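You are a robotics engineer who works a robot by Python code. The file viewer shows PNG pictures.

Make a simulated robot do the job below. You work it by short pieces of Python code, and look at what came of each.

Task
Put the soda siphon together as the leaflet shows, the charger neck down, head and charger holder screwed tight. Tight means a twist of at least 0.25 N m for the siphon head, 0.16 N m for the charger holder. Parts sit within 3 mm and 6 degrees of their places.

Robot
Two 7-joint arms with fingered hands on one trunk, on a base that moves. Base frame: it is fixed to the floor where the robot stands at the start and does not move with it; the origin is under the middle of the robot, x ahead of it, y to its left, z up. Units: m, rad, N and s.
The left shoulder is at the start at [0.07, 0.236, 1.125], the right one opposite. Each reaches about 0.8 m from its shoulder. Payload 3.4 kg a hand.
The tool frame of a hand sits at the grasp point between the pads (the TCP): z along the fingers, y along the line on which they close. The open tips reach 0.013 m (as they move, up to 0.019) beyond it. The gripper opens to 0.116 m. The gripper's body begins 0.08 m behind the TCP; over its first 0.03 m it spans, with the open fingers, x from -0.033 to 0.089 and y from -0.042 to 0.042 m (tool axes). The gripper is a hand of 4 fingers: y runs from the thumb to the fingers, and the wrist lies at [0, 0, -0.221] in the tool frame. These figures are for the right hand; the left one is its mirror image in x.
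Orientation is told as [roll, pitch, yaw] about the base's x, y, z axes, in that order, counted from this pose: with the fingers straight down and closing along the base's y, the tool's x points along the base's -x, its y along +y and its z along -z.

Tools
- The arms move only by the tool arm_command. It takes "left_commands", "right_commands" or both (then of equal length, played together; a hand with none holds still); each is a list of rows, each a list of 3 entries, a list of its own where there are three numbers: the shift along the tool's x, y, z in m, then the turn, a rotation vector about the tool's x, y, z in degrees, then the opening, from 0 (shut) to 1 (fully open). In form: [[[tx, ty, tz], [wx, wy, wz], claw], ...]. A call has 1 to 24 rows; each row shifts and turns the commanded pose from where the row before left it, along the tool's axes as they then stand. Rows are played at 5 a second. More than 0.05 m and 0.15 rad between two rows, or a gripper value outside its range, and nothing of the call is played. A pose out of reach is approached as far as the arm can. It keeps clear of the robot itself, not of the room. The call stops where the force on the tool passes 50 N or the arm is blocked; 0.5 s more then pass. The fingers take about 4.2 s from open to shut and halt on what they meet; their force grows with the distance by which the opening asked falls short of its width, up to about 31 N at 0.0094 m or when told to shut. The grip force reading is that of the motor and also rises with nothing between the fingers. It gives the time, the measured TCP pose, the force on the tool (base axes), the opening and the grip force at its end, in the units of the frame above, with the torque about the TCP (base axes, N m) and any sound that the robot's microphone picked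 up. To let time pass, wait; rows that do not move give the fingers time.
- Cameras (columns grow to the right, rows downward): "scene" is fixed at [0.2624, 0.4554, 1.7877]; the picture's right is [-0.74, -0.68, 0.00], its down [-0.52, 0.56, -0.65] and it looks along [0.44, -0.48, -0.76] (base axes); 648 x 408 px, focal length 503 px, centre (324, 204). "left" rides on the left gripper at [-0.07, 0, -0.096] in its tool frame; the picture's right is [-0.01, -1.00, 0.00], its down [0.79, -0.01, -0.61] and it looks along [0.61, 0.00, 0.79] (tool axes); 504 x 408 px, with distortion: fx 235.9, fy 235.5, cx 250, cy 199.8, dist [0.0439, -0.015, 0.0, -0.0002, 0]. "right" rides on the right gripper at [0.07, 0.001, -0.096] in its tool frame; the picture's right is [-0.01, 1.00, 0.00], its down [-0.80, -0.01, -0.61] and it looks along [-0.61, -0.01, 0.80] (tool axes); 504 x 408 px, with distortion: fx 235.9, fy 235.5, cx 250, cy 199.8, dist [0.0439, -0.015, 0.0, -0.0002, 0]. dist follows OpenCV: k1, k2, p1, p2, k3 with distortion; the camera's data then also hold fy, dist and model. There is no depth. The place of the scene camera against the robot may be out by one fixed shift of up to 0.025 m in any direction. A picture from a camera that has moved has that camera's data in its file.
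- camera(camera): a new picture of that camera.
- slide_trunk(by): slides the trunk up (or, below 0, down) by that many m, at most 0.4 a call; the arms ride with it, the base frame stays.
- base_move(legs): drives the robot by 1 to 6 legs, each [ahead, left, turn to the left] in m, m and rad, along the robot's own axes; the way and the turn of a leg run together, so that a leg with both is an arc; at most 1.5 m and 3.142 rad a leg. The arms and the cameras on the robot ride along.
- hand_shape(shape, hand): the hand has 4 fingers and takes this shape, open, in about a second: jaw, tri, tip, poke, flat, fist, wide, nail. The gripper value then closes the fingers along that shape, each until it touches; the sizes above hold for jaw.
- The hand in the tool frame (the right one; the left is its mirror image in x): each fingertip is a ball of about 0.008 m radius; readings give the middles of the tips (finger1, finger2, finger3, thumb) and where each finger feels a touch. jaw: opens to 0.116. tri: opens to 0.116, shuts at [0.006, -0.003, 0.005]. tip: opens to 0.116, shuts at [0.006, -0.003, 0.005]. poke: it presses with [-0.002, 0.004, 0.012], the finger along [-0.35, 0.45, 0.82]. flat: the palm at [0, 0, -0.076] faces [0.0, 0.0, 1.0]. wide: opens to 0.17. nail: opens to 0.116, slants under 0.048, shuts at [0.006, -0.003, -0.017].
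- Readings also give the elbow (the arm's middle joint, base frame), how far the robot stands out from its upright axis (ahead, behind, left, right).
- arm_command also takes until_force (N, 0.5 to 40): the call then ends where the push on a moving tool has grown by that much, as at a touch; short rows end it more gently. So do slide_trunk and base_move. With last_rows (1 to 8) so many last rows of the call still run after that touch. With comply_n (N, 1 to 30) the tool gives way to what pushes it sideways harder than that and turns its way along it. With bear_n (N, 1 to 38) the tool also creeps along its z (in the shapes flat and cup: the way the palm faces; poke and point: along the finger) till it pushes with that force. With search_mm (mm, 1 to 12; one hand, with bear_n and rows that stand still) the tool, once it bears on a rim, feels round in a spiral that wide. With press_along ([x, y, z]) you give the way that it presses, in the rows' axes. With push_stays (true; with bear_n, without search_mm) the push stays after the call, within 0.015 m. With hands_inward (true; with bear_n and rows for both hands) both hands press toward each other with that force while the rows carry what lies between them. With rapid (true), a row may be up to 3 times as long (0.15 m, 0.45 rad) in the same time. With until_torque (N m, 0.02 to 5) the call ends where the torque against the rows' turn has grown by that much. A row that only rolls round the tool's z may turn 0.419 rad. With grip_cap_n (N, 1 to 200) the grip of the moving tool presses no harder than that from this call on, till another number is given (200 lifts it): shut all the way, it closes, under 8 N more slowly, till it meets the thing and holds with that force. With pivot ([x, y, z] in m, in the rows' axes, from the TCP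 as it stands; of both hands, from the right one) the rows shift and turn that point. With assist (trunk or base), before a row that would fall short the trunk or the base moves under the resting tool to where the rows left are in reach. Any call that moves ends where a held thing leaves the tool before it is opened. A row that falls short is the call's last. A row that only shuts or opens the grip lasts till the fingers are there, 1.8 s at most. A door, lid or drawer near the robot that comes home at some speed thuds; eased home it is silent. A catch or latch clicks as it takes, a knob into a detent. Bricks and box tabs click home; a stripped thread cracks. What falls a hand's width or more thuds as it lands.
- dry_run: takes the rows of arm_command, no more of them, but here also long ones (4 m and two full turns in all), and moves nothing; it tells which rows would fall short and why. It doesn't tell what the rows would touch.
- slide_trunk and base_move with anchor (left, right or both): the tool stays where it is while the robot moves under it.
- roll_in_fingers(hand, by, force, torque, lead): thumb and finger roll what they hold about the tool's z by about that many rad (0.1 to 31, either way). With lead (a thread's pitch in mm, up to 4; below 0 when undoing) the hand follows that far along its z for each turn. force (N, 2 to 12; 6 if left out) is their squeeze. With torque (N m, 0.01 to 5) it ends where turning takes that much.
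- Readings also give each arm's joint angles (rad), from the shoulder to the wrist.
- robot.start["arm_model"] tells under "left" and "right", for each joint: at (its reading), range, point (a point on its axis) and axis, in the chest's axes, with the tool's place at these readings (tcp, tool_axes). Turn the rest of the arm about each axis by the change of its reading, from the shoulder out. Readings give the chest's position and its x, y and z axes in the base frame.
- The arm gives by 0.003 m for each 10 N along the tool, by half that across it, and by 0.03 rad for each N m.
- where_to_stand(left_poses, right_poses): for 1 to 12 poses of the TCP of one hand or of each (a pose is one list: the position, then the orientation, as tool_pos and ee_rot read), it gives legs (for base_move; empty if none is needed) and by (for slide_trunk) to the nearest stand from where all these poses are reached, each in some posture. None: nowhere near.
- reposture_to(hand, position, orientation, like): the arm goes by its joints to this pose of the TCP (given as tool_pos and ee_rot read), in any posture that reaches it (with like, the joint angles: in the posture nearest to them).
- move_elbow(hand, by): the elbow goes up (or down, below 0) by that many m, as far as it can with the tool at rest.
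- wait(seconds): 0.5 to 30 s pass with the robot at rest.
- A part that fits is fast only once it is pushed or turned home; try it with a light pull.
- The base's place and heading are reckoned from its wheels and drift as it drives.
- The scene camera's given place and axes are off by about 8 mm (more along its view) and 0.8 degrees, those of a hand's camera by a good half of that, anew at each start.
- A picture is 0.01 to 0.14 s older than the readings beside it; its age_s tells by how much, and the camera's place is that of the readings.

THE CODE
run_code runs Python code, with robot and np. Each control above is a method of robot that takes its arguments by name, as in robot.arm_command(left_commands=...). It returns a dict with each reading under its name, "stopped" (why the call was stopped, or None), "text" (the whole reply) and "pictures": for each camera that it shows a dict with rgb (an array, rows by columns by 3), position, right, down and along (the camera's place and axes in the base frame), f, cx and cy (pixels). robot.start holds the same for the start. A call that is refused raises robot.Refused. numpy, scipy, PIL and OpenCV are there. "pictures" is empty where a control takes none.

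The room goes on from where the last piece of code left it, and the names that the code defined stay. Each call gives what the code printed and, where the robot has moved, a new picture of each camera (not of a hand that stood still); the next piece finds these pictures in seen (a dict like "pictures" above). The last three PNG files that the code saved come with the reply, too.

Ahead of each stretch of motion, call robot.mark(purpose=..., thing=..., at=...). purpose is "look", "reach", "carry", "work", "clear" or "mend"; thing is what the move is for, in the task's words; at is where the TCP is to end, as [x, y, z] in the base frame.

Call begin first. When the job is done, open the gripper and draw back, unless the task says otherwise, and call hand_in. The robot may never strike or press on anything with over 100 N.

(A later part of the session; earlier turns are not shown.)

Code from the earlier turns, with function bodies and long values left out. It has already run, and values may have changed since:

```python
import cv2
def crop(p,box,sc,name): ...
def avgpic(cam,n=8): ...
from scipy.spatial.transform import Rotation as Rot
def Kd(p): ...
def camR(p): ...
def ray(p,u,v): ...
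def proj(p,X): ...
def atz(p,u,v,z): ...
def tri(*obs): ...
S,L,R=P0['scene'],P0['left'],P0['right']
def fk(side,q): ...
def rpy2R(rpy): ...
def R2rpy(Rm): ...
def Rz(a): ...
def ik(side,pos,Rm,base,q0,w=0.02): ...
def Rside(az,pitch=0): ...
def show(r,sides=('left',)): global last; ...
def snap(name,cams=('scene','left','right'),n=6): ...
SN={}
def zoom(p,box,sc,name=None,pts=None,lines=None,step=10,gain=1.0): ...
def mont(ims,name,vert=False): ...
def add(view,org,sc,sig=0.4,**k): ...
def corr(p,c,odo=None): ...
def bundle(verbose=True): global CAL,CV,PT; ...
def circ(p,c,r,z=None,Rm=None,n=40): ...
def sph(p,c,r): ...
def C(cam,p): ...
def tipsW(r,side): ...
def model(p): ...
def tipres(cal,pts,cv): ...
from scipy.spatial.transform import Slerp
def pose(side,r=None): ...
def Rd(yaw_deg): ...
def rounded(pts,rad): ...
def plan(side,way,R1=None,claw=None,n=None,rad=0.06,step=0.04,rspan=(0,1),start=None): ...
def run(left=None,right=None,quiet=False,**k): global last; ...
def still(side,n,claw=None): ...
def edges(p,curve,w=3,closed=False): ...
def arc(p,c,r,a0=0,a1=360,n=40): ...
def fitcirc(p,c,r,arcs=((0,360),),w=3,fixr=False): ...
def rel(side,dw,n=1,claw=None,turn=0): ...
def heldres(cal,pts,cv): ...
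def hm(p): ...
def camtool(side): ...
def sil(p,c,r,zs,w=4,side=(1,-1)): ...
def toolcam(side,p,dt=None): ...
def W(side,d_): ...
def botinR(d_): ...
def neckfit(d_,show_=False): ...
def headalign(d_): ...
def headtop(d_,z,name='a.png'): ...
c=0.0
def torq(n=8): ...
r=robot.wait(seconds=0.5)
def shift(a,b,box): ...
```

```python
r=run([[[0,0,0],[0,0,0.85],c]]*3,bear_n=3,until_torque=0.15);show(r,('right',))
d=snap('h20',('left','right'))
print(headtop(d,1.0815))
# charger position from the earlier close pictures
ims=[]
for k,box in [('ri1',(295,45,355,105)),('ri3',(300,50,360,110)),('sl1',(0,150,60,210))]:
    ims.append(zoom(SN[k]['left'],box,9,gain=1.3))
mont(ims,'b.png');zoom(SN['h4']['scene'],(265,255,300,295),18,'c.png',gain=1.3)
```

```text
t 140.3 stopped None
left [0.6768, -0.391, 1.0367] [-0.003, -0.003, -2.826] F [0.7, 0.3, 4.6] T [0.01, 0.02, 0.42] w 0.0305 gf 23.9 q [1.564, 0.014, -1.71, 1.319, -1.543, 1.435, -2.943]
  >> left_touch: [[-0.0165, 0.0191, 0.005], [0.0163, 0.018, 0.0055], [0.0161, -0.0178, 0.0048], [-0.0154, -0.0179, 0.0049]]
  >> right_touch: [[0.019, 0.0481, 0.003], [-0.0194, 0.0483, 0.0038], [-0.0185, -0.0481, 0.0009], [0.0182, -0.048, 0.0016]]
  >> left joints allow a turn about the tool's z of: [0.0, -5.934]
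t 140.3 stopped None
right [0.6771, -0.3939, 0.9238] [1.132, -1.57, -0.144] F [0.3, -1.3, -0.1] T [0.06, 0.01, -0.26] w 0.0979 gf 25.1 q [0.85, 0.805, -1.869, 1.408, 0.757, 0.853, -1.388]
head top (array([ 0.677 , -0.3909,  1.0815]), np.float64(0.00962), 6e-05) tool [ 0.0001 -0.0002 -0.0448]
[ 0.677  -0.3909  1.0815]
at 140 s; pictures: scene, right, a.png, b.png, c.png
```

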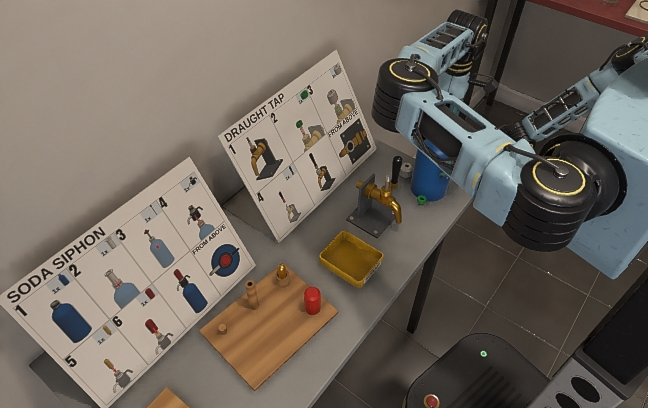

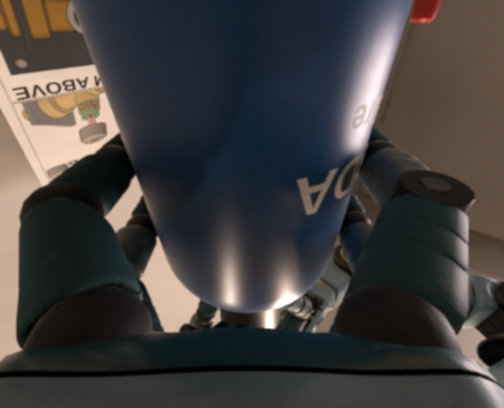

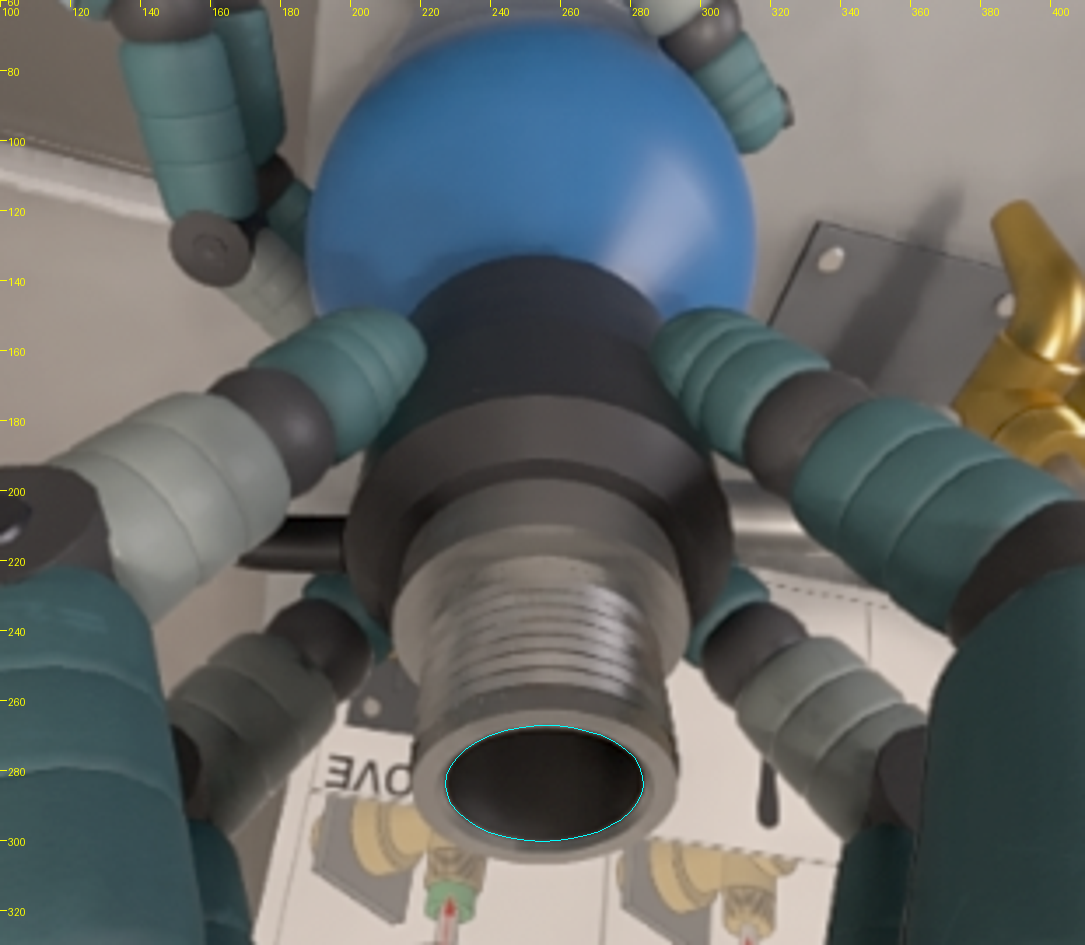

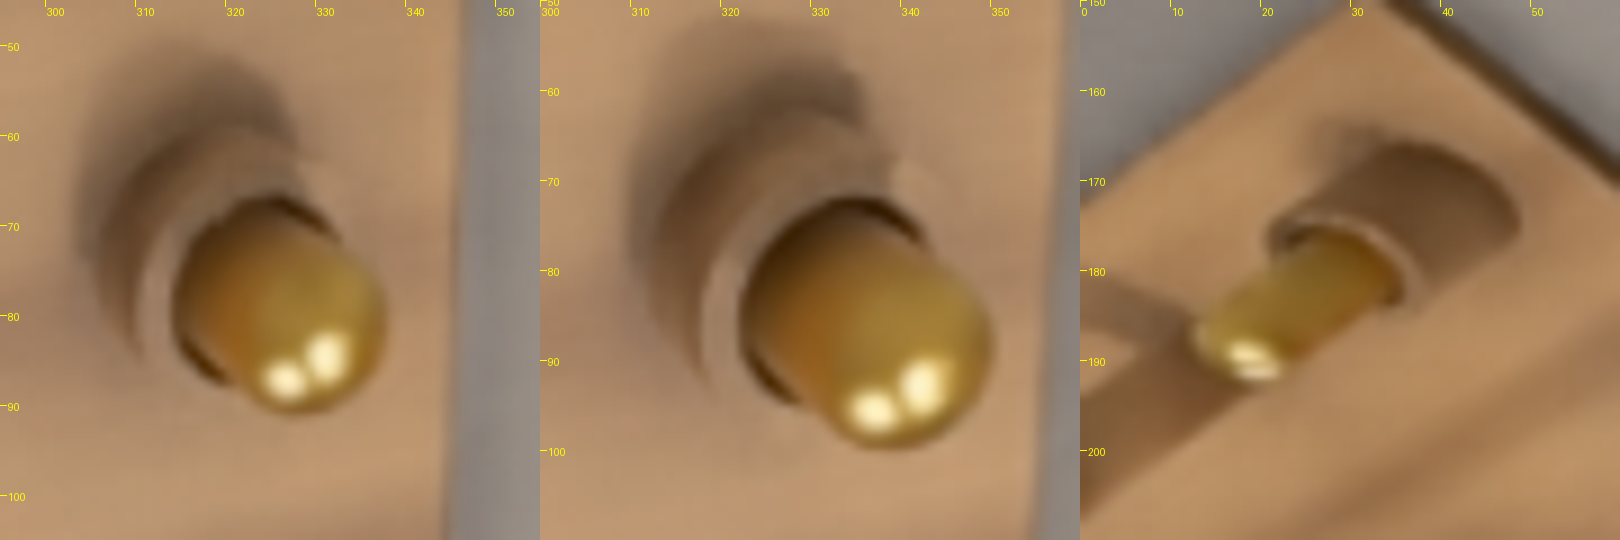

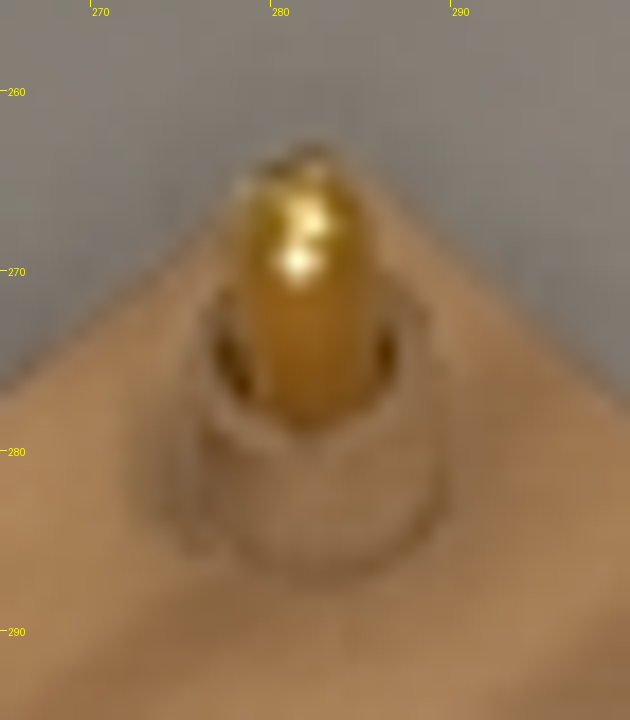

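```python
CH=tri((W('left',SN['ri1']),328.7,81.8),(W('left',SN['ri3']),339.8,89.5),(W('left',SN['sl1']),19.3,186.3),(C('scene',S),281.7,267.3));print(CH);CH=CH[0]
HT=np.array([0.677,-0.3909,1.0815])
robot.mark(purpose='clear',thing='siphon head',at=[0.677,-0.391,1.12])
r=run(still('left',1,0.48))
tp,Rt=pose('left')
YC=-40
gc=CH+Rd(YC)@np.array([0.019,0,0]);print(gc)
up=[[[0,0,-0.012],[0,0,0],0.48],[[0,0,-0.026],[0,0,0],0.48]]
rl=up+plan('left',[tp+[0,0,0.11],(gc[0],gc[1],1.03),(gc[0],gc[1],0.905)],Rd(YC),claw=0.38,rad=[0.04,0.1],step=0.045,rspan=(0.0,0.8),start=(tp+[0,0,0.038],Rt))
for i in range(5): rl[i][2]=0.48
t=robot.dry_run(left_commands=rl)['text'];print(len(rl),t)
if t.startswith('every'):
    robot.mark(purpose='reach',thing='charger',at=[gc[0],gc[1],0.861])
    r=run(rl)
    d=snap('c1');q=W('left',d)
    zoom(q,(190,70,320,200),7,'a.png',lines=[sph(q,CH,0.009),circ(q,CH,0.015,0.836),circ(q,CH,0.015,0.808)])
```

```text
(array([0.7521, 0.0744, 0.8649]), [0.0017, 0.0003, 0.0009, 0.0013])
t 142.1 stopped None
left [0.6764, -0.3908, 1.0371] [-0.003, -0.003, -2.826] F [1.1, -0.6, 0.6] T [0.01, 0.0, 0.01] w 0.0566 gf 0.0 q [1.564, 0.014, -1.709, 1.321, -1.541, 1.436, -2.941]
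  >> left_mean force: [0.6, -0.19, -0.09]
  >> right_mean force: [-0.18, -0.36, 0.15]
  >> right_touch: [[0.0198, 0.0481, 0.0035], [-0.0194, 0.0484, 0.003], [-0.019, -0.0481, 0.0015], [0.0186, -0.0479, 0.0016]]
  >> left joints allow a turn about the tool's z of: [0.0, -5.934]
[0.7375 0.0866 0.8649]
24 every row is in reach
left fingertips at the last pose, as now bent (base frame): [[0.784, 0.101, 0.899], [0.754, 0.125, 0.899], [0.707, 0.07, 0.898], [0.736, 0.045, 0.898]]
t 147.8 stopped None
left [0.7444, 0.0869, 0.9032] [0.004, -0.009, -0.707] F [-0.4, -0.4, 0.2] T [0.03, 0.03, -0.03] w 0.0448 gf 0.1 q [1.372, 1.213, -1.885, 1.566, -1.649, 1.061, -1.744]
  >> right_touch: [[0.0194, 0.0482, 0.003], [-0.019, 0.048, 0.0038], [-0.0185, -0.0475, 0.0013], [0.0192, -0.0481, 0.0016]]
  >> left joints allow a turn about the tool's z of: [1.222, -4.712]
at 148 s; pictures: scene, right, left, a.png
```

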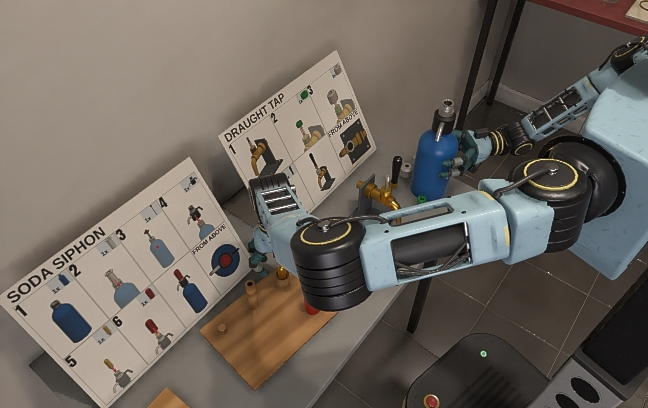

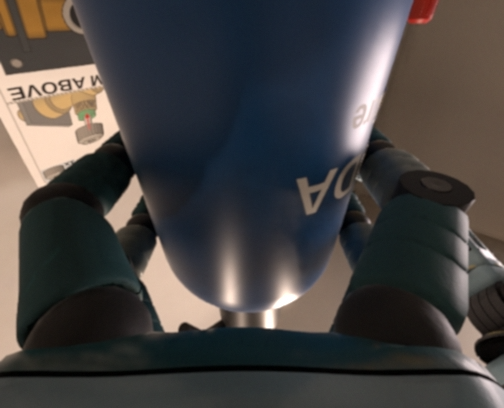

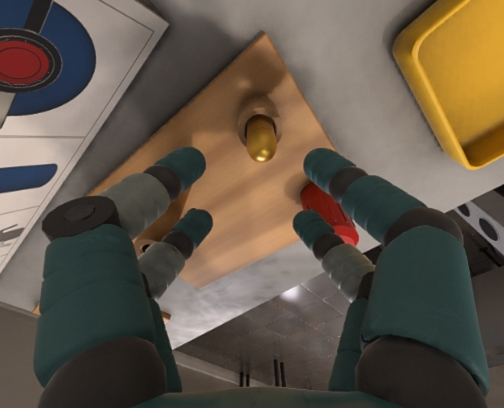

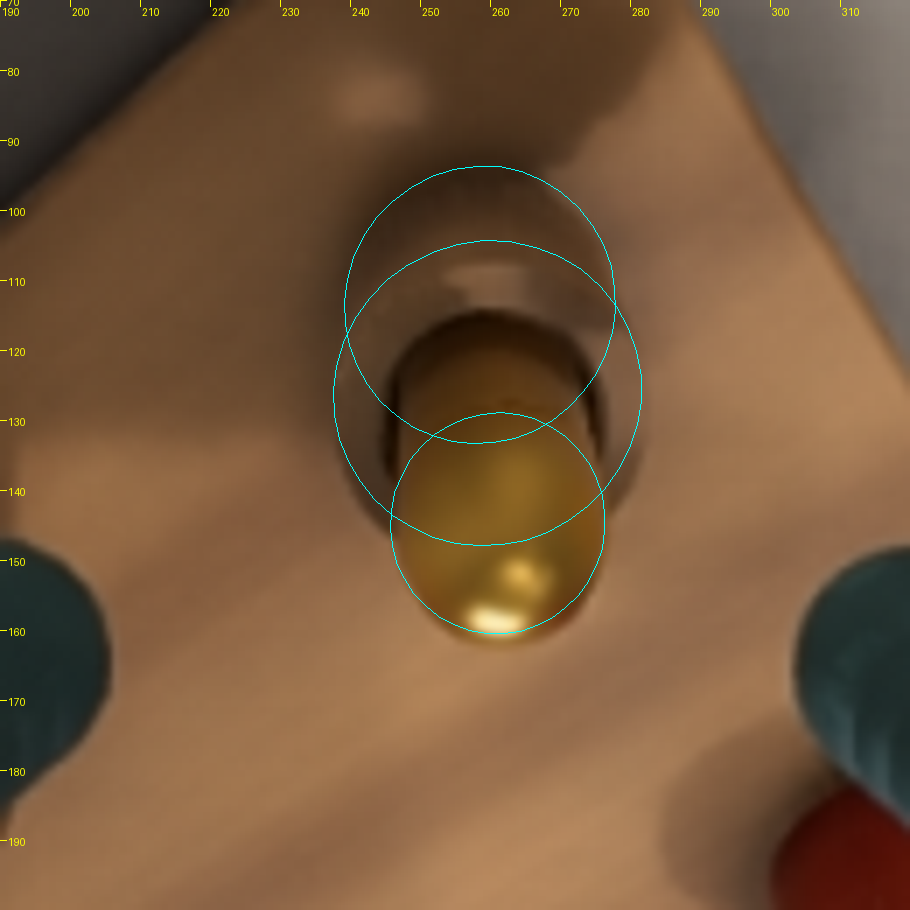

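```python
CH=tri((q,261.2,146.3),(q,261.2,146.3),(W('left',SN['ri1']),328.7,81.8),(W('left',SN['ri3']),339.8,89.5),(W('left',SN['sl1']),19.3,186.3),(C('scene',S),281.7,267.3));print(CH);CH=CH[0]
print('cup',fitcirc(q,[CH[0],CH[1],0.838],0.0105,arcs=((-140,60),),w=3))
gc=CH+Rd(YC)@np.array([0.019,0,0]);gc[2]=0.8625
tp,Rt=pose('left')
Rg=Slerp([0,1],Rot.from_matrix([Rt,Rd(YC)]))(0.7).as_matrix()
r=run(plan('left',[gc+[0,0,0.02],gc],Rg,claw=0.30,step=0.014,rad=0.012));print(r['left_fingertips'])
d=snap('c2',('left',));q=W('left',d);tp,Rt=pose('left');print(Rt.T@(CH-tp))
zoom(q,(180,90,330,240),6,'a.png',lines=[sph(q,CH,0.009)]+[sph(q,t,0.008) for t in tipsW(r,'left')])
```

```text
(array([0.7519, 0.0745, 0.8652]), [0.0004, 0.0004, 0.0015, 0.0005, 0.0012, 0.0013])
cup (array([0.7506, 0.075 , 0.838 ]), np.float64(0.01096), 0.00012)
t 149.5 stopped None
left [0.7376, 0.0851, 0.8618] [0.0, -0.002, -0.705] F [0.0, -0.2, -0.4] T [0.0, -0.01, 0.0] w 0.034 gf 0.0 q [1.283, 1.152, -1.902, 1.492, -1.658, 0.967, -1.74]
  >> right_touch: [[0.0194, 0.0481, 0.0029], [-0.0187, 0.0485, 0.0038], [-0.0191, -0.048, 0.0017], [0.0187, -0.047, 0.001]]
  >> left joints allow a turn about the tool's z of: [1.222, -4.712]
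[[-0.019, 0.025, 0.0047], [0.0183, 0.0248, 0.005], [0.0197, -0.0256, 0.0049], [-0.0188, -0.0244, 0.0049]]
[-0.0178  0.0012 -0.0034]
at 149 s; pictures: scene, left, a.png
```

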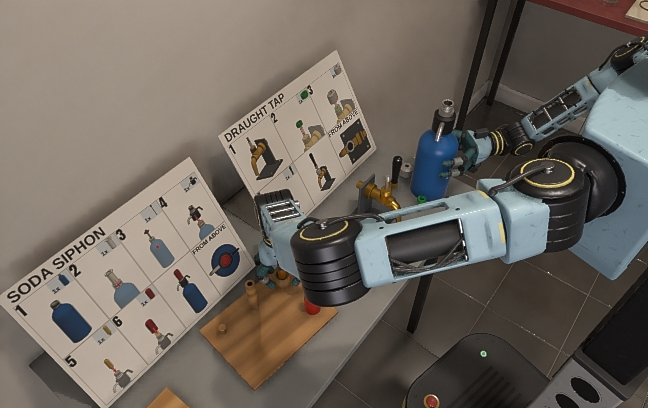

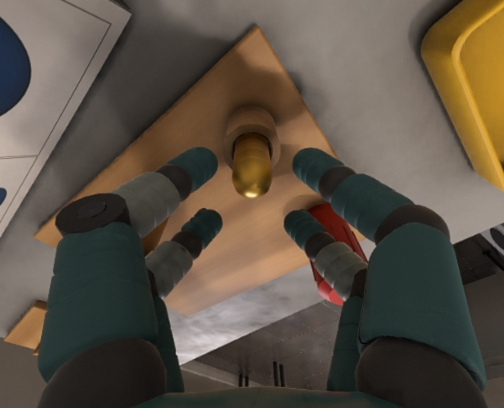

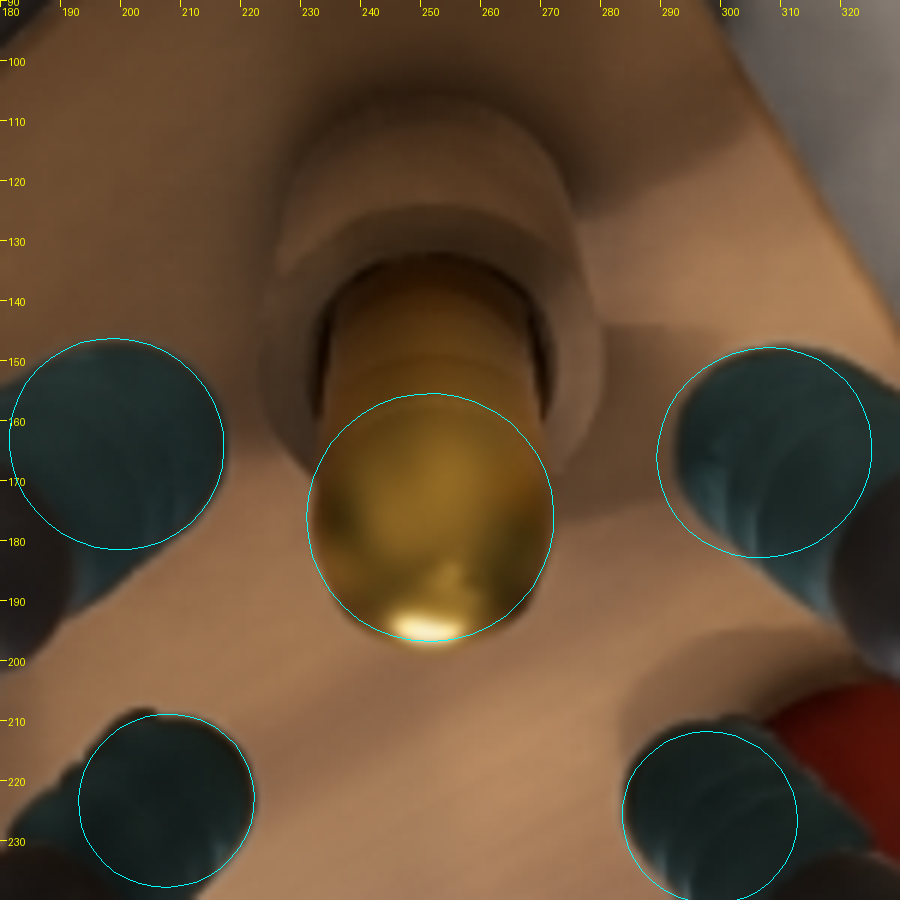

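```python
r=run([[[0.001,0.0007,0],[0,0,0],0.22]]+still('left',2,0.0),grip_cap_n=12);print(r['left_fingertips'])
d=snap('c3',('left',));q=W('left',d);tp,Rt=pose('left');print(Rt.T@(CH-tp))
zoom(q,(180,90,330,240),6,'a.png',lines=[sph(q,CH,0.009)])
```

```text
t 152.2 stopped None
left [0.7393, 0.0854, 0.8615] [0.0, -0.001, -0.707] F [0.6, -0.2, 0.3] T [0.0, -0.05, 0.01] w 0.0103 gf 10.5 q [1.283, 1.154, -1.902, 1.492, -1.658, 0.967, -1.742]
  >> left_mean force: [0.07, -0.42, 0.01]
  >> left_touch: [[-0.0186, 0.0096, 0.0045], -, -, [-0.0178, -0.0073, 0.0043]]
  >> right_mean force: [0.25, -1.24, 0.01]
  >> right_touch: [[0.0188, 0.0478, 0.0027], [-0.0185, 0.0479, 0.003], [-0.0197, -0.0479, 0.0012], [0.0183, -0.0476, 0.0013]]
  >> left joints allow a turn about the tool's z of: [1.222, -4.712]
[[-0.0189, 0.016, 0.0035], [0.0192, 0.0052, 0.003], [0.0198, -0.0065, 0.0028], [-0.0194, -0.0138, 0.0039]]
[-0.0167 -0.0001 -0.0037]
at 152 s; pictures: scene, right, left, a.png
```

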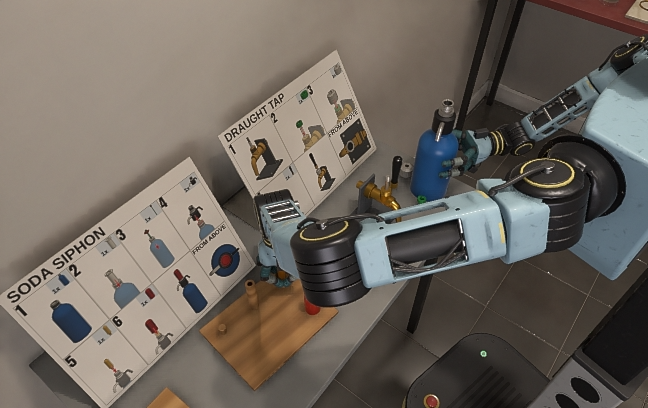

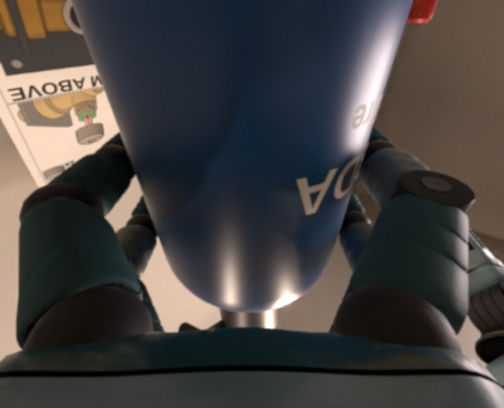

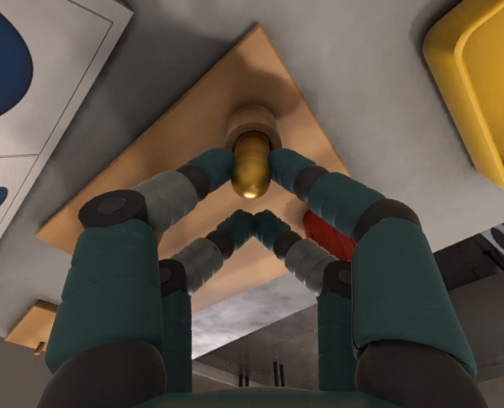

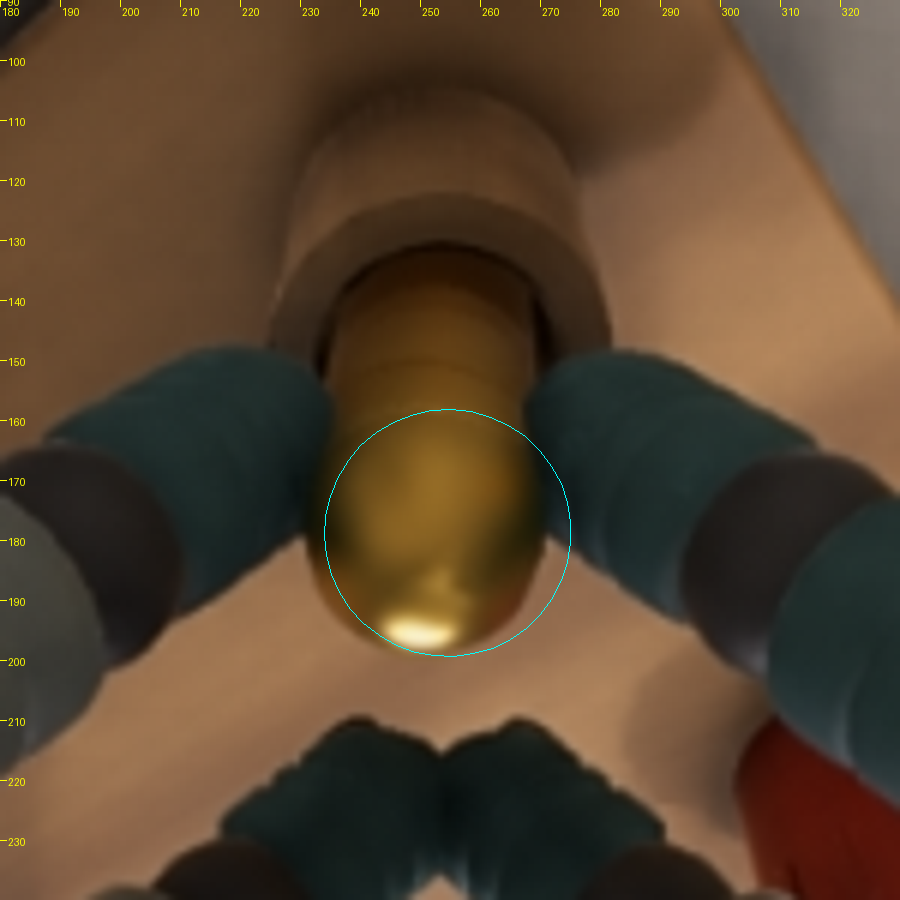

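```python
tp,Rt=pose('left');YS=20
offc=np.array([-0.0175,0.001,0])
gs=HT-Rd(YS)@offc;gs[2]=1.162
up=[[[0,0,-0.007],[0,0,0],0.0],[[0,0,-0.013],[0,0,0],0.0],[[0,0,-0.018],[0,0,0],0.0]]
rl=up+plan('left',[tp+[0,0,0.22],(0.70,-0.2,1.175),gs],Rd(YS),rad=[0.14,0.13],step=0.04,rspan=(0.1,1),start=(tp+[0,0,0.038],Rt))
t=robot.dry_run(left_commands=rl)['text'];print(len(rl),t)
if t.startswith('every'):
    robot.mark(purpose='carry',thing='charger',at=[gs[0],gs[1],1.11])
    r=run(rl);print(r['left_fingertips'])
    d=snap('c4');q=W('left',d);tp,Rt=pose('left')
    f=fitcirc(q,HT,0.0096,arcs=((YS-120,YS+120),),w=6);print(f,Rt.T@(f[0]-tp))
    zoom(q,(200,70,310,210),7,'a.png',lines=[circ(q,f[0],f[1])]+[circ(q,tp+Rt@(offc+[0,0,z]),rr_) for z,rr_ in [(-0.0037,0.009),(0.037,0.009),(0.0535,0.0045)]])
```

```text
22 every row is in reach
left fingertips at the last pose, as now bent (base frame): [[0.674, -0.376, 1.159], [0.643, -0.4, 1.16], [0.646, -0.41, 1.16], [0.685, -0.403, 1.159]]
t 157.9 stopped None
left [0.6638, -0.3957, 1.1646] [0.002, 0.001, 0.355] F [-0.8, 0.2, -0.8] T [0.01, -0.01, 0.02] w 0.0105 gf 12.1 q [1.822, 0.003, -1.614, 1.333, -1.319, 1.59, 0.26]
  >> left_touch: [[-0.0181, 0.0101, 0.0043], -, -, [-0.0178, -0.0071, 0.0049]]
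  >> right_touch: [[0.0194, 0.0483, 0.0035], [-0.0184, 0.0482, 0.0029], [-0.0186, -0.0477, 0.0005], [0.0179, -0.0476, 0.0015]]
  >> left joints allow a turn about the tool's z of: [3.142, -2.793]
[[-0.0189, 0.016, 0.0035], [0.0192, 0.0052, 0.003], [0.0198, -0.0065, 0.0028], [-0.0185, -0.0128, 0.0044]]
(array([ 0.6781, -0.3897,  1.0815]), np.float64(0.0098), 7e-05) [-0.0156  0.0005  0.0831]
at 158 s; pictures: scene, right, left, a.png
```

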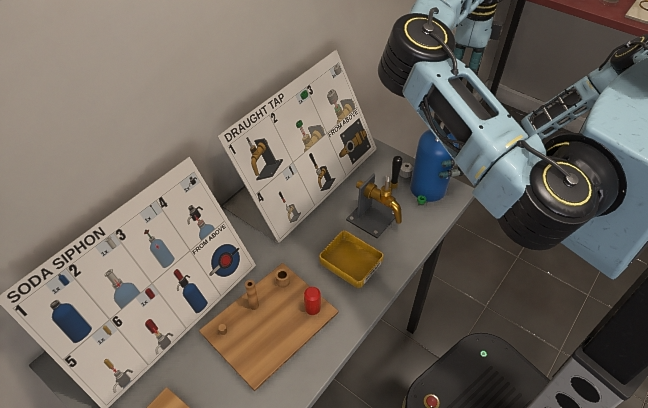

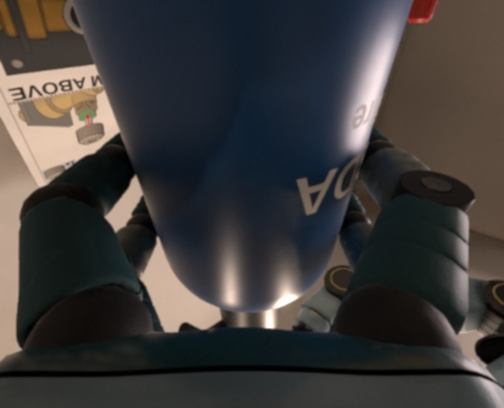

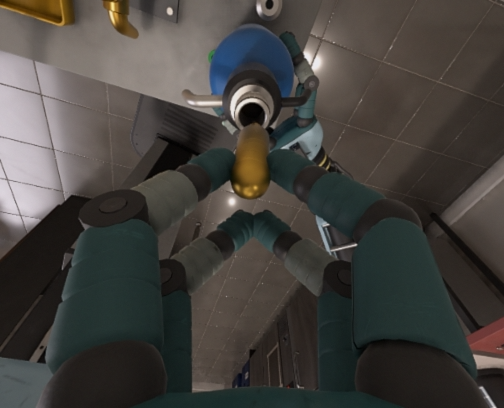

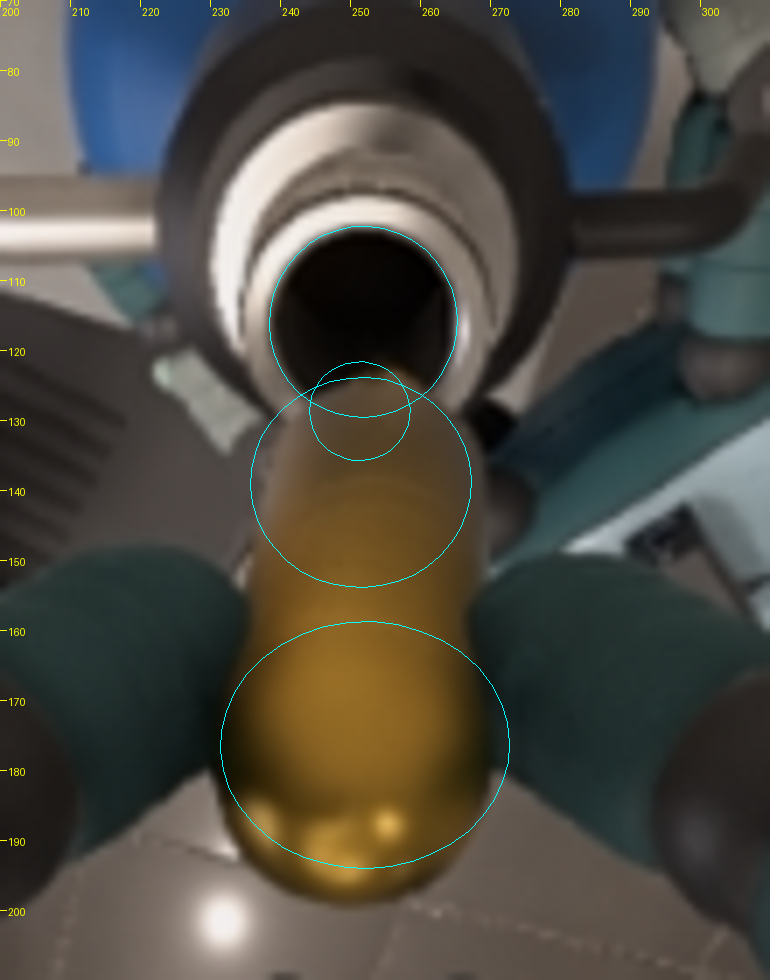

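```python
tipc=np.array([-0.0173,-0.001,0.0535])
R1=Rt@Rot.from_rotvec([-0.048,0,0]).as_matrix()
tipw=tp+Rt@(tipc+[0.0013,0.0011,0.027])
r=run(plan('left',[tipw-R1@tipc],R1,step=0.01))
d=snap('c5',('left',));q=W('left',d);tp,Rt=pose('left')
f=fitcirc(q,HT,0.0096,arcs=((YS-70,YS+70),),w=4,fixr=True);print(f,Rt.T@(f[0]-tp))
f2=fitcirc(q,HT-[0,0,0.032],0.0243,arcs=((YS-75,YS+75),),w=4,fixr=True);print(f2)
zoom(q,(200,70,310,210),7,'a.png',lines=[circ(q,f[0],f[1]),circ(q,tp+Rt@tipc,0.0045)])
print('tip',tp+Rt@tipc)
```

```text
t 159.1 stopped None
left [0.6609, -0.3984, 1.1364] [0.05, 0.003, 0.353] F [-0.5, 0.2, 0.0] T [-0.04, -0.01, -0.03] w 0.0105 gf 12.3 q [1.78, -0.044, -1.655, 1.288, -1.333, 1.587, 0.25]
  >> left_touch: [[-0.0175, 0.0094, 0.0042], -, -, [-0.0179, -0.0075, 0.0038]]
  >> right_touch: [[0.019, 0.0483, 0.0031], [-0.0199, 0.0473, 0.0034], [-0.0188, -0.048, 0.0018], [0.0186, -0.0478, 0.0009]]
  >> left joints allow a turn about the tool's z of: [3.142, -2.793]
(array([ 0.6774, -0.389 ,  1.0815]), 0.0096, 0.00018) [-0.0189  0.0004  0.0549]
(array([ 0.6778, -0.3891,  1.0495]), 0.0243, 6e-05)
tip [ 0.6764 -0.3909  1.0829]
at 159 s; pictures: scene, left, a.png
```

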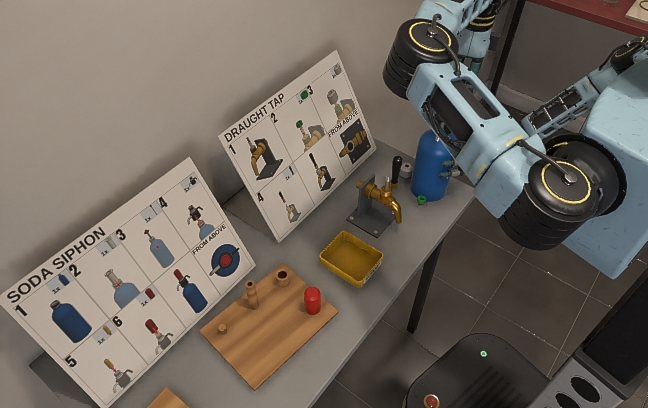

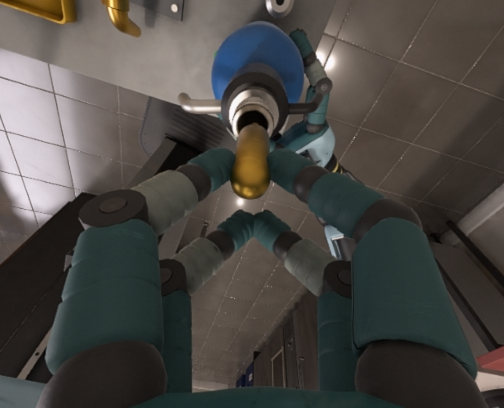

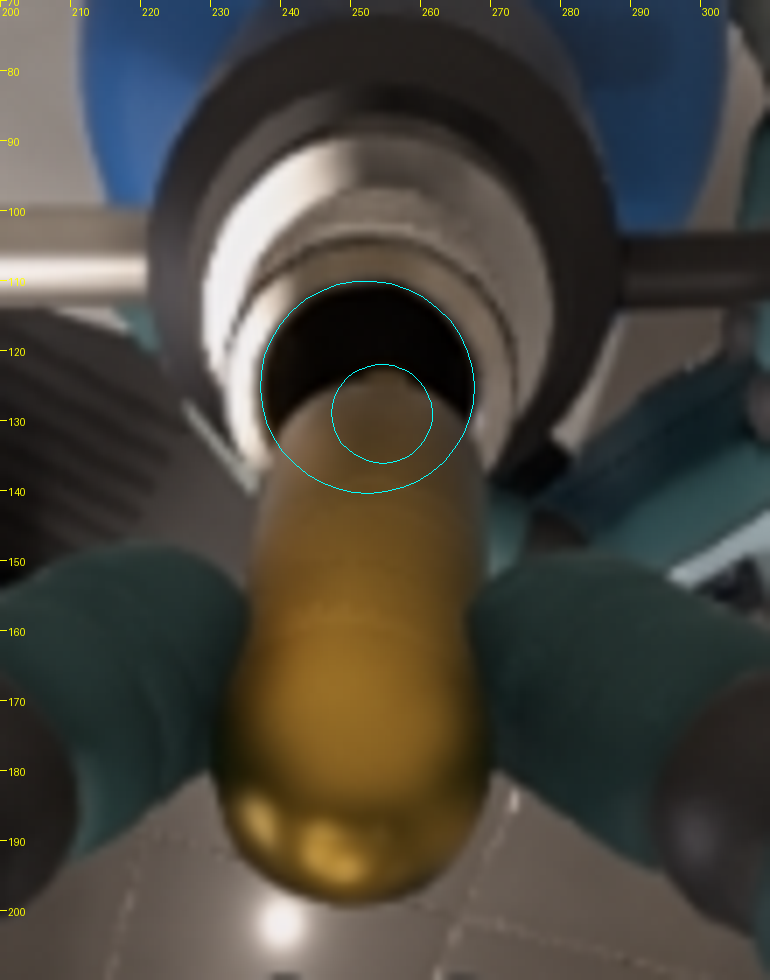

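```python
rows=rel('left',(0.0006,0.0013,-0.004),2)+rel('left',(0,0,-0.032),16)
r=run(rows,until_force=3.0);print(r['left_fingertips'])
d=snap('c6');q=W('left',d);tp,Rt=pose('left')
zoom(q,(200,90,310,220),7,'a.png',lines=[circ(q,f[0],f[1])])
print('tip',tp+Rt@tipc)
```

```text
t 163.0 stopped stopped in row 17 (left hand): the force on the tool changed by as much as was asked; the commanded pose now lies on the row's line, as far along as the tool got
left [0.6629, -0.3973, 1.1069] [0.046, -0.001, 0.356] F [0.4, -0.3, 0.7] T [0.03, 0.01, 0.02] w 0.0106 gf 11.8 q [1.735, -0.035, -1.691, 1.306, -1.368, 1.538, 0.255]
  >> left_touch: [[-0.0173, 0.01, 0.0044], -, -, [-0.0177, -0.007, 0.004]]
  >> right_touch: [[0.0195, 0.0477, 0.0025], [-0.0183, 0.0472, 0.0039], [-0.0193, -0.0481, 0.0019], [0.0191, -0.0482, 0.0013]]
  >> left joints allow a turn about the tool's z of: [3.142, -2.793]
  >> stopped in row 17 (left hand): the force on the tool changed by as much as was asked; the commanded pose now lies on the row's line, as far along as the tool got
[[-0.0191, 0.0151, 0.004], [0.0192, 0.0052, 0.003], [0.0198, -0.0065, 0.0028], [-0.0182, -0.0129, 0.0035]]
tip [ 0.6787 -0.3899  1.0534]
at 163 s; pictures: scene, right, left, a.png
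```

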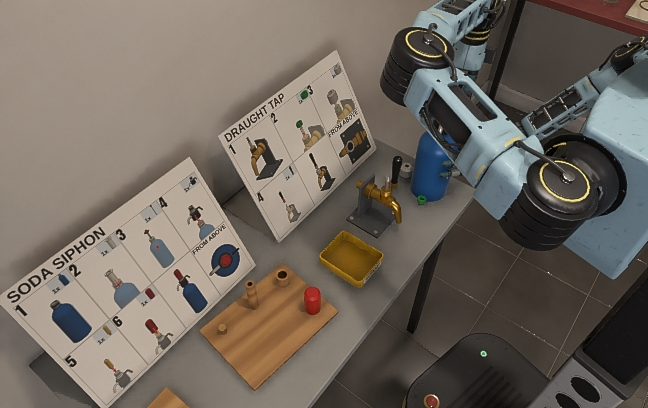

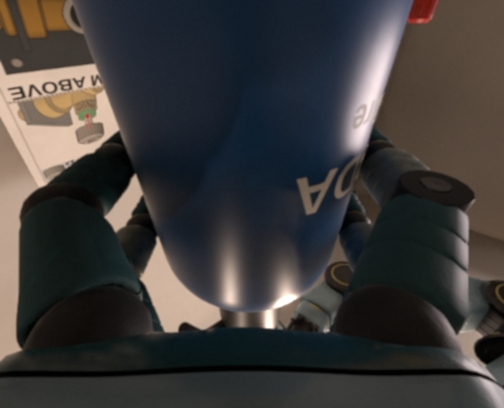

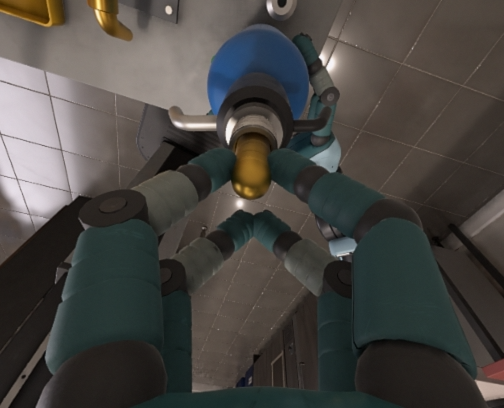

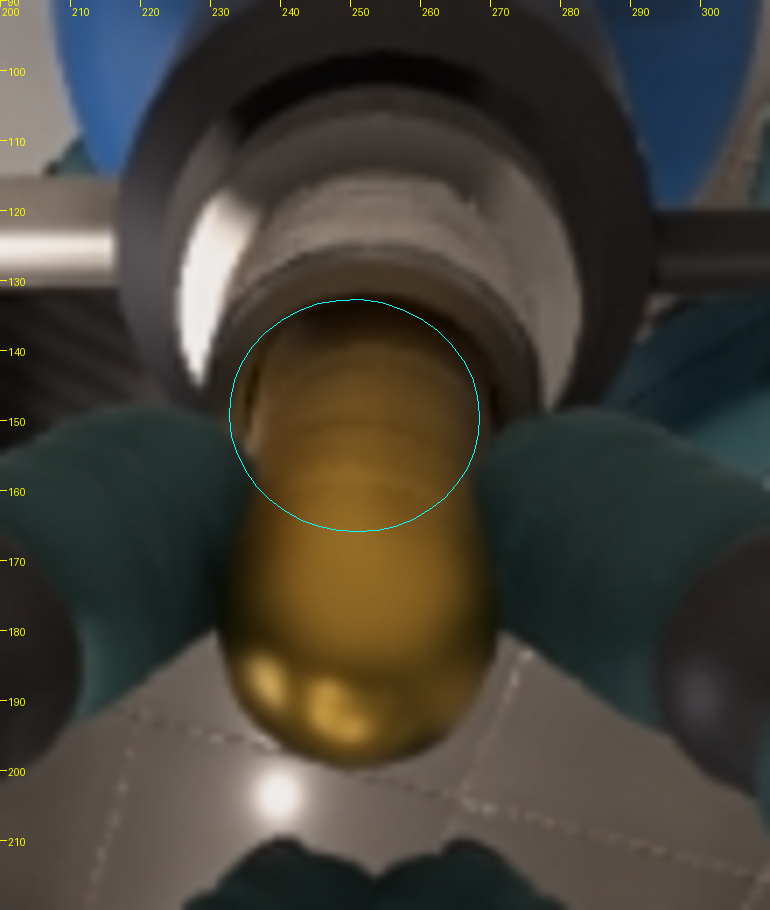

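```python
robot.mark(purpose='clear',thing='charger',at=[0.663,-0.397,1.17])
r=run(still('left',1,0.36))
d=snap('c7',('left',));q=W('left',d);tp,Rt=pose('left')
HT=np.array([0.6775,-0.3902,1.0815])
im1=zoom(q,(200,90,310,220),7,lines=[circ(q,HT,0.0096),sph(q,HT+[0,0,0.029],0.009)])
HO=PT['holder'].copy()
up=rel('left',(0,0,0.012),1)+rel('left',(0,0,0.022),1)
rl=up+plan('left',[tp+[0,0,0.075],(HO[0],-0.25,1.17),(HO[0],HO[1],1.0),(HO[0],HO[1],0.91)],Rd(90),claw=0.42,rad=[0.04,0.07,0.07],step=0.045,rspan=(0.0,0.85),start=(tp+[0,0,0.034],Rt))
t=robot.dry_run(left_commands=rl)['text'];print(len(rl),t)
if t.startswith('every'):
    robot.mark(purpose='reach',thing='charger holder',at=[HO[0],HO[1],0.854])
    r=run(rl)
    d=snap('k1');q=W('left',d);tp,Rt=pose('left')
    fb=fitcirc(q,[HO[0],HO[1],0.808],0.0175,arcs=((20,160),),w=5);ft=fitcirc(q,[HO[0],HO[1],0.868],0.0175,arcs=((170,220),(320,370)),w=5);print(fb,ft)
    mont([im1,zoom(q,(200,80,310,210),7,lines=[circ(q,fb[0],fb[1]),circ(q,ft[0],ft[1])])],'a.png')
    zoom(d['scene'],(410,70,480,150),11,'b.png')
```

```text
t 164.3 stopped None
left [0.6629, -0.3972, 1.1068] [0.046, -0.001, 0.356] F [0.0, 0.4, 0.4] T [0.0, -0.01, 0.0] w 0.0409 gf 0.1 q [1.735, -0.035, -1.691, 1.306, -1.368, 1.538, 0.255]
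  >> left_mean force: [-0.07, -0.12, 0.31]
  >> right_mean force: [0.12, 1.32, -0.09]
  >> right_touch: [[0.019, 0.0483, 0.0023], [-0.0188, 0.0475, 0.0029], [-0.0191, -0.0479, 0.0012], [0.0194, -0.0486, 0.0004]]
  >> left joints allow a turn about the tool's z of: [3.142, -2.793]
18 every row is in reach
left fingertips at the last pose, as now bent (base frame): [[0.627, 0.096, 0.906], [0.628, 0.058, 0.906], [0.684, 0.058, 0.906], [0.685, 0.096, 0.905]]
t 169.3 stopped None
left [0.6562, 0.0766, 0.9093] [0.004, 0.0, 1.567] F [-0.5, -0.1, 0.4] T [-0.01, 0.0, 0.02] w 0.0479 gf 0.1 q [1.504, 1.447, -2.077, 1.953, -1.813, 1.049, 0.719]
  >> right_touch: [[0.0193, 0.0477, 0.0039], [-0.0186, 0.0475, 0.0027], [-0.0187, -0.0484, 0.0011], [0.0189, -0.0474, 0.001]]
  >> left joints allow a turn about the tool's z of: [3.665, -2.269]
(array([0.6565, 0.0775, 0.808 ]), np.float64(0.01684), 8e-05) (array([0.6566, 0.0766, 0.868 ]), np.float64(0.01728), 6e-05)
at 169 s; pictures: scene, right, left, a.png, b.png
```

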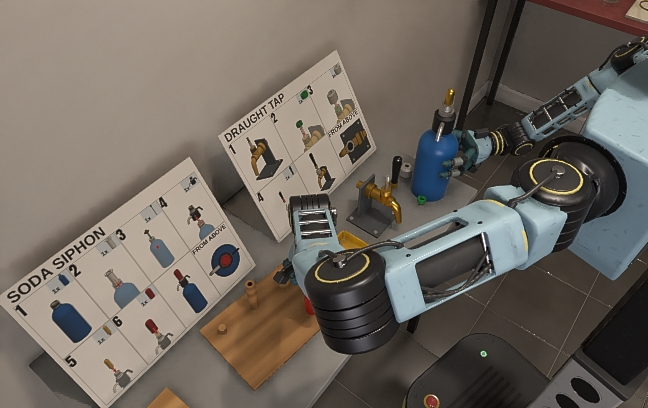

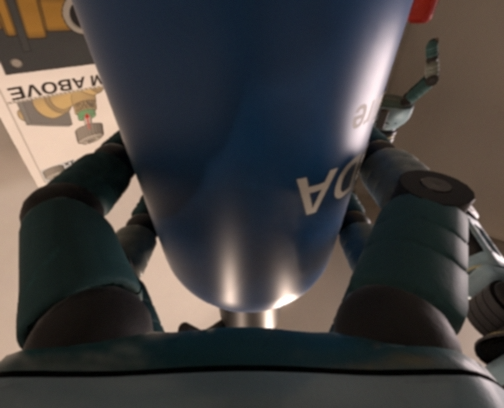

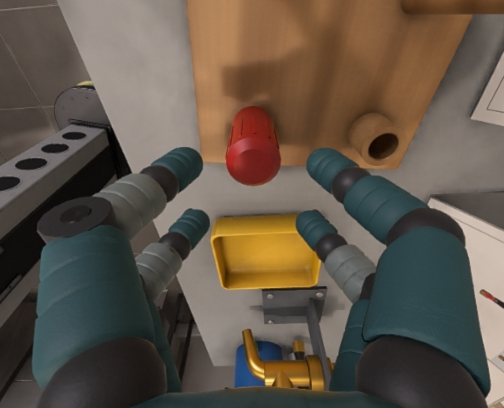

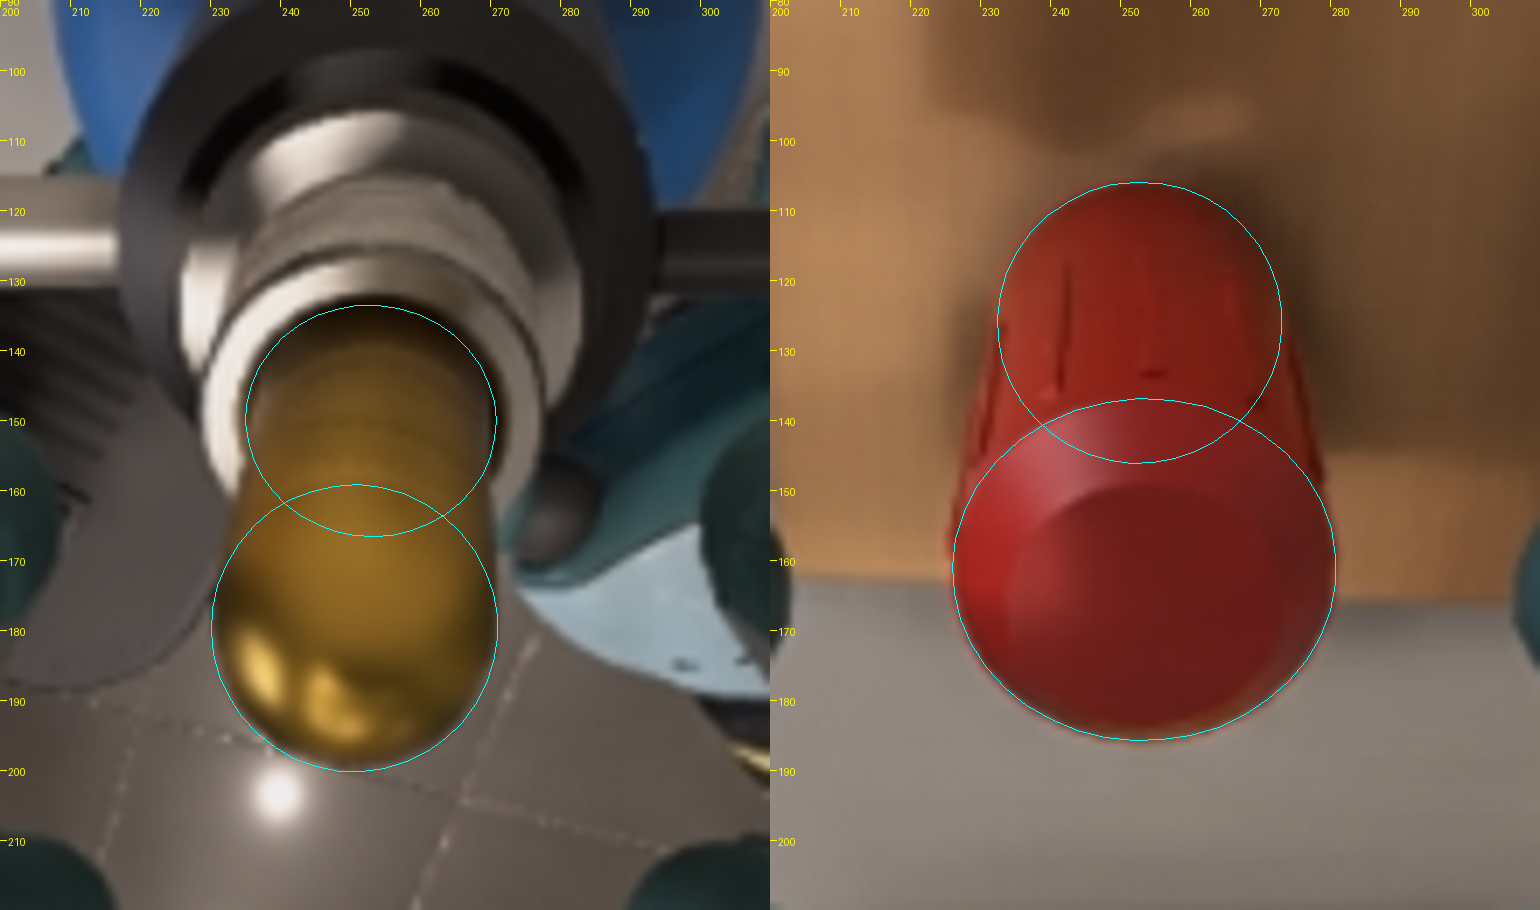

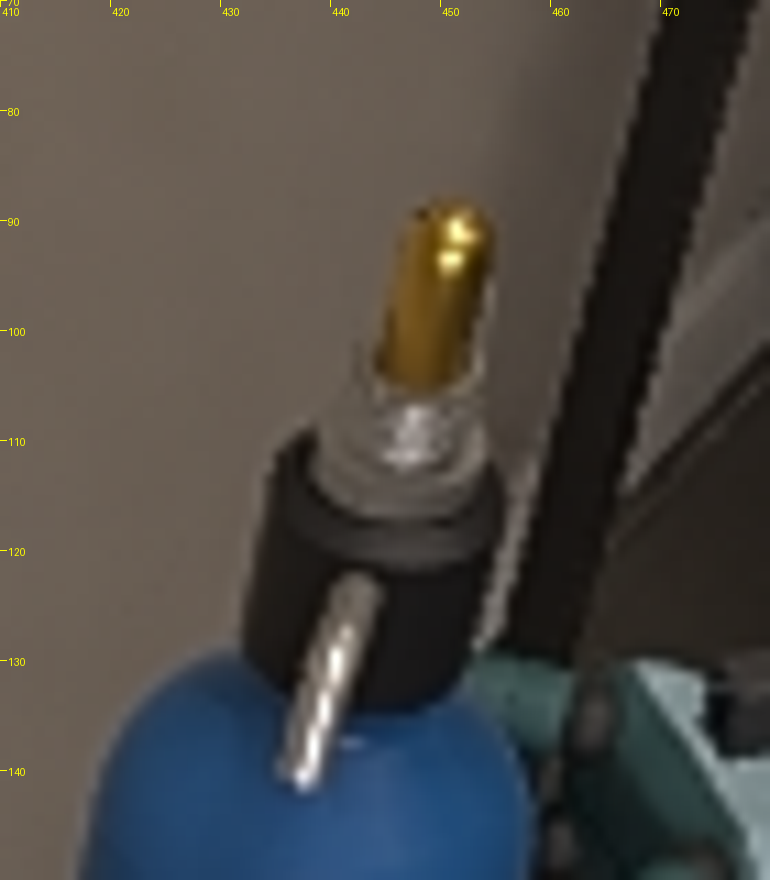

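```python
HO=np.array([0.6565,0.0772,0.8735])
r=run(plan('left',[(HO[0],HO[1],0.854)],claw=0.34,step=0.017));print(r['left_fingertips'])
d=snap('k2',('left',));q=W('left',d);tp,Rt=pose('left')
fb=fitcirc(q,[HO[0],HO[1],0.808],0.017,arcs=((25,155),),w=5,fixr=True);ft=fitcirc(q,[HO[0],HO[1],0.868],0.0172,arcs=((170,220),(320,370)),w=5);print(fb,ft,Rt.T@(fb[0]-tp),Rt.T@(ft[0]-tp))
zoom(q,(170,110,340,270),6,'a.png',lines=[circ(q,fb[0],fb[1]),circ(q,ft[0],ft[1])])
```

```text
t 170.8 stopped None
left [0.6563, 0.0778, 0.8552] [0.004, 0.0, 1.565] F [0.7, 0.3, -0.4] T [0.03, 0.02, -0.04] w 0.0372 gf 0.1 q [1.381, 1.33, -2.114, 1.824, -1.843, 0.888, 0.747]
  >> right_touch: [[0.0187, 0.0475, 0.003], [-0.0187, 0.048, 0.0028], [-0.018, -0.0483, 0.0006], [0.0187, -0.0478, 0.0011]]
  >> left joints allow a turn about the tool's z of: [3.665, -2.269]
[[-0.0194, 0.0283, 0.0052], [0.0186, 0.0281, 0.0054], [0.0191, -0.0279, 0.0052], [-0.0195, -0.0279, 0.005]]
(array([0.6576, 0.0778, 0.808 ]), 0.017, 6e-05) (array([0.6577, 0.0765, 0.868 ]), np.float64(0.01748), 5e-05) [-0.0001 -0.0015  0.0472] [ 0.0013 -0.0013 -0.0128]
at 171 s; pictures: scene, right, left, a.png
```

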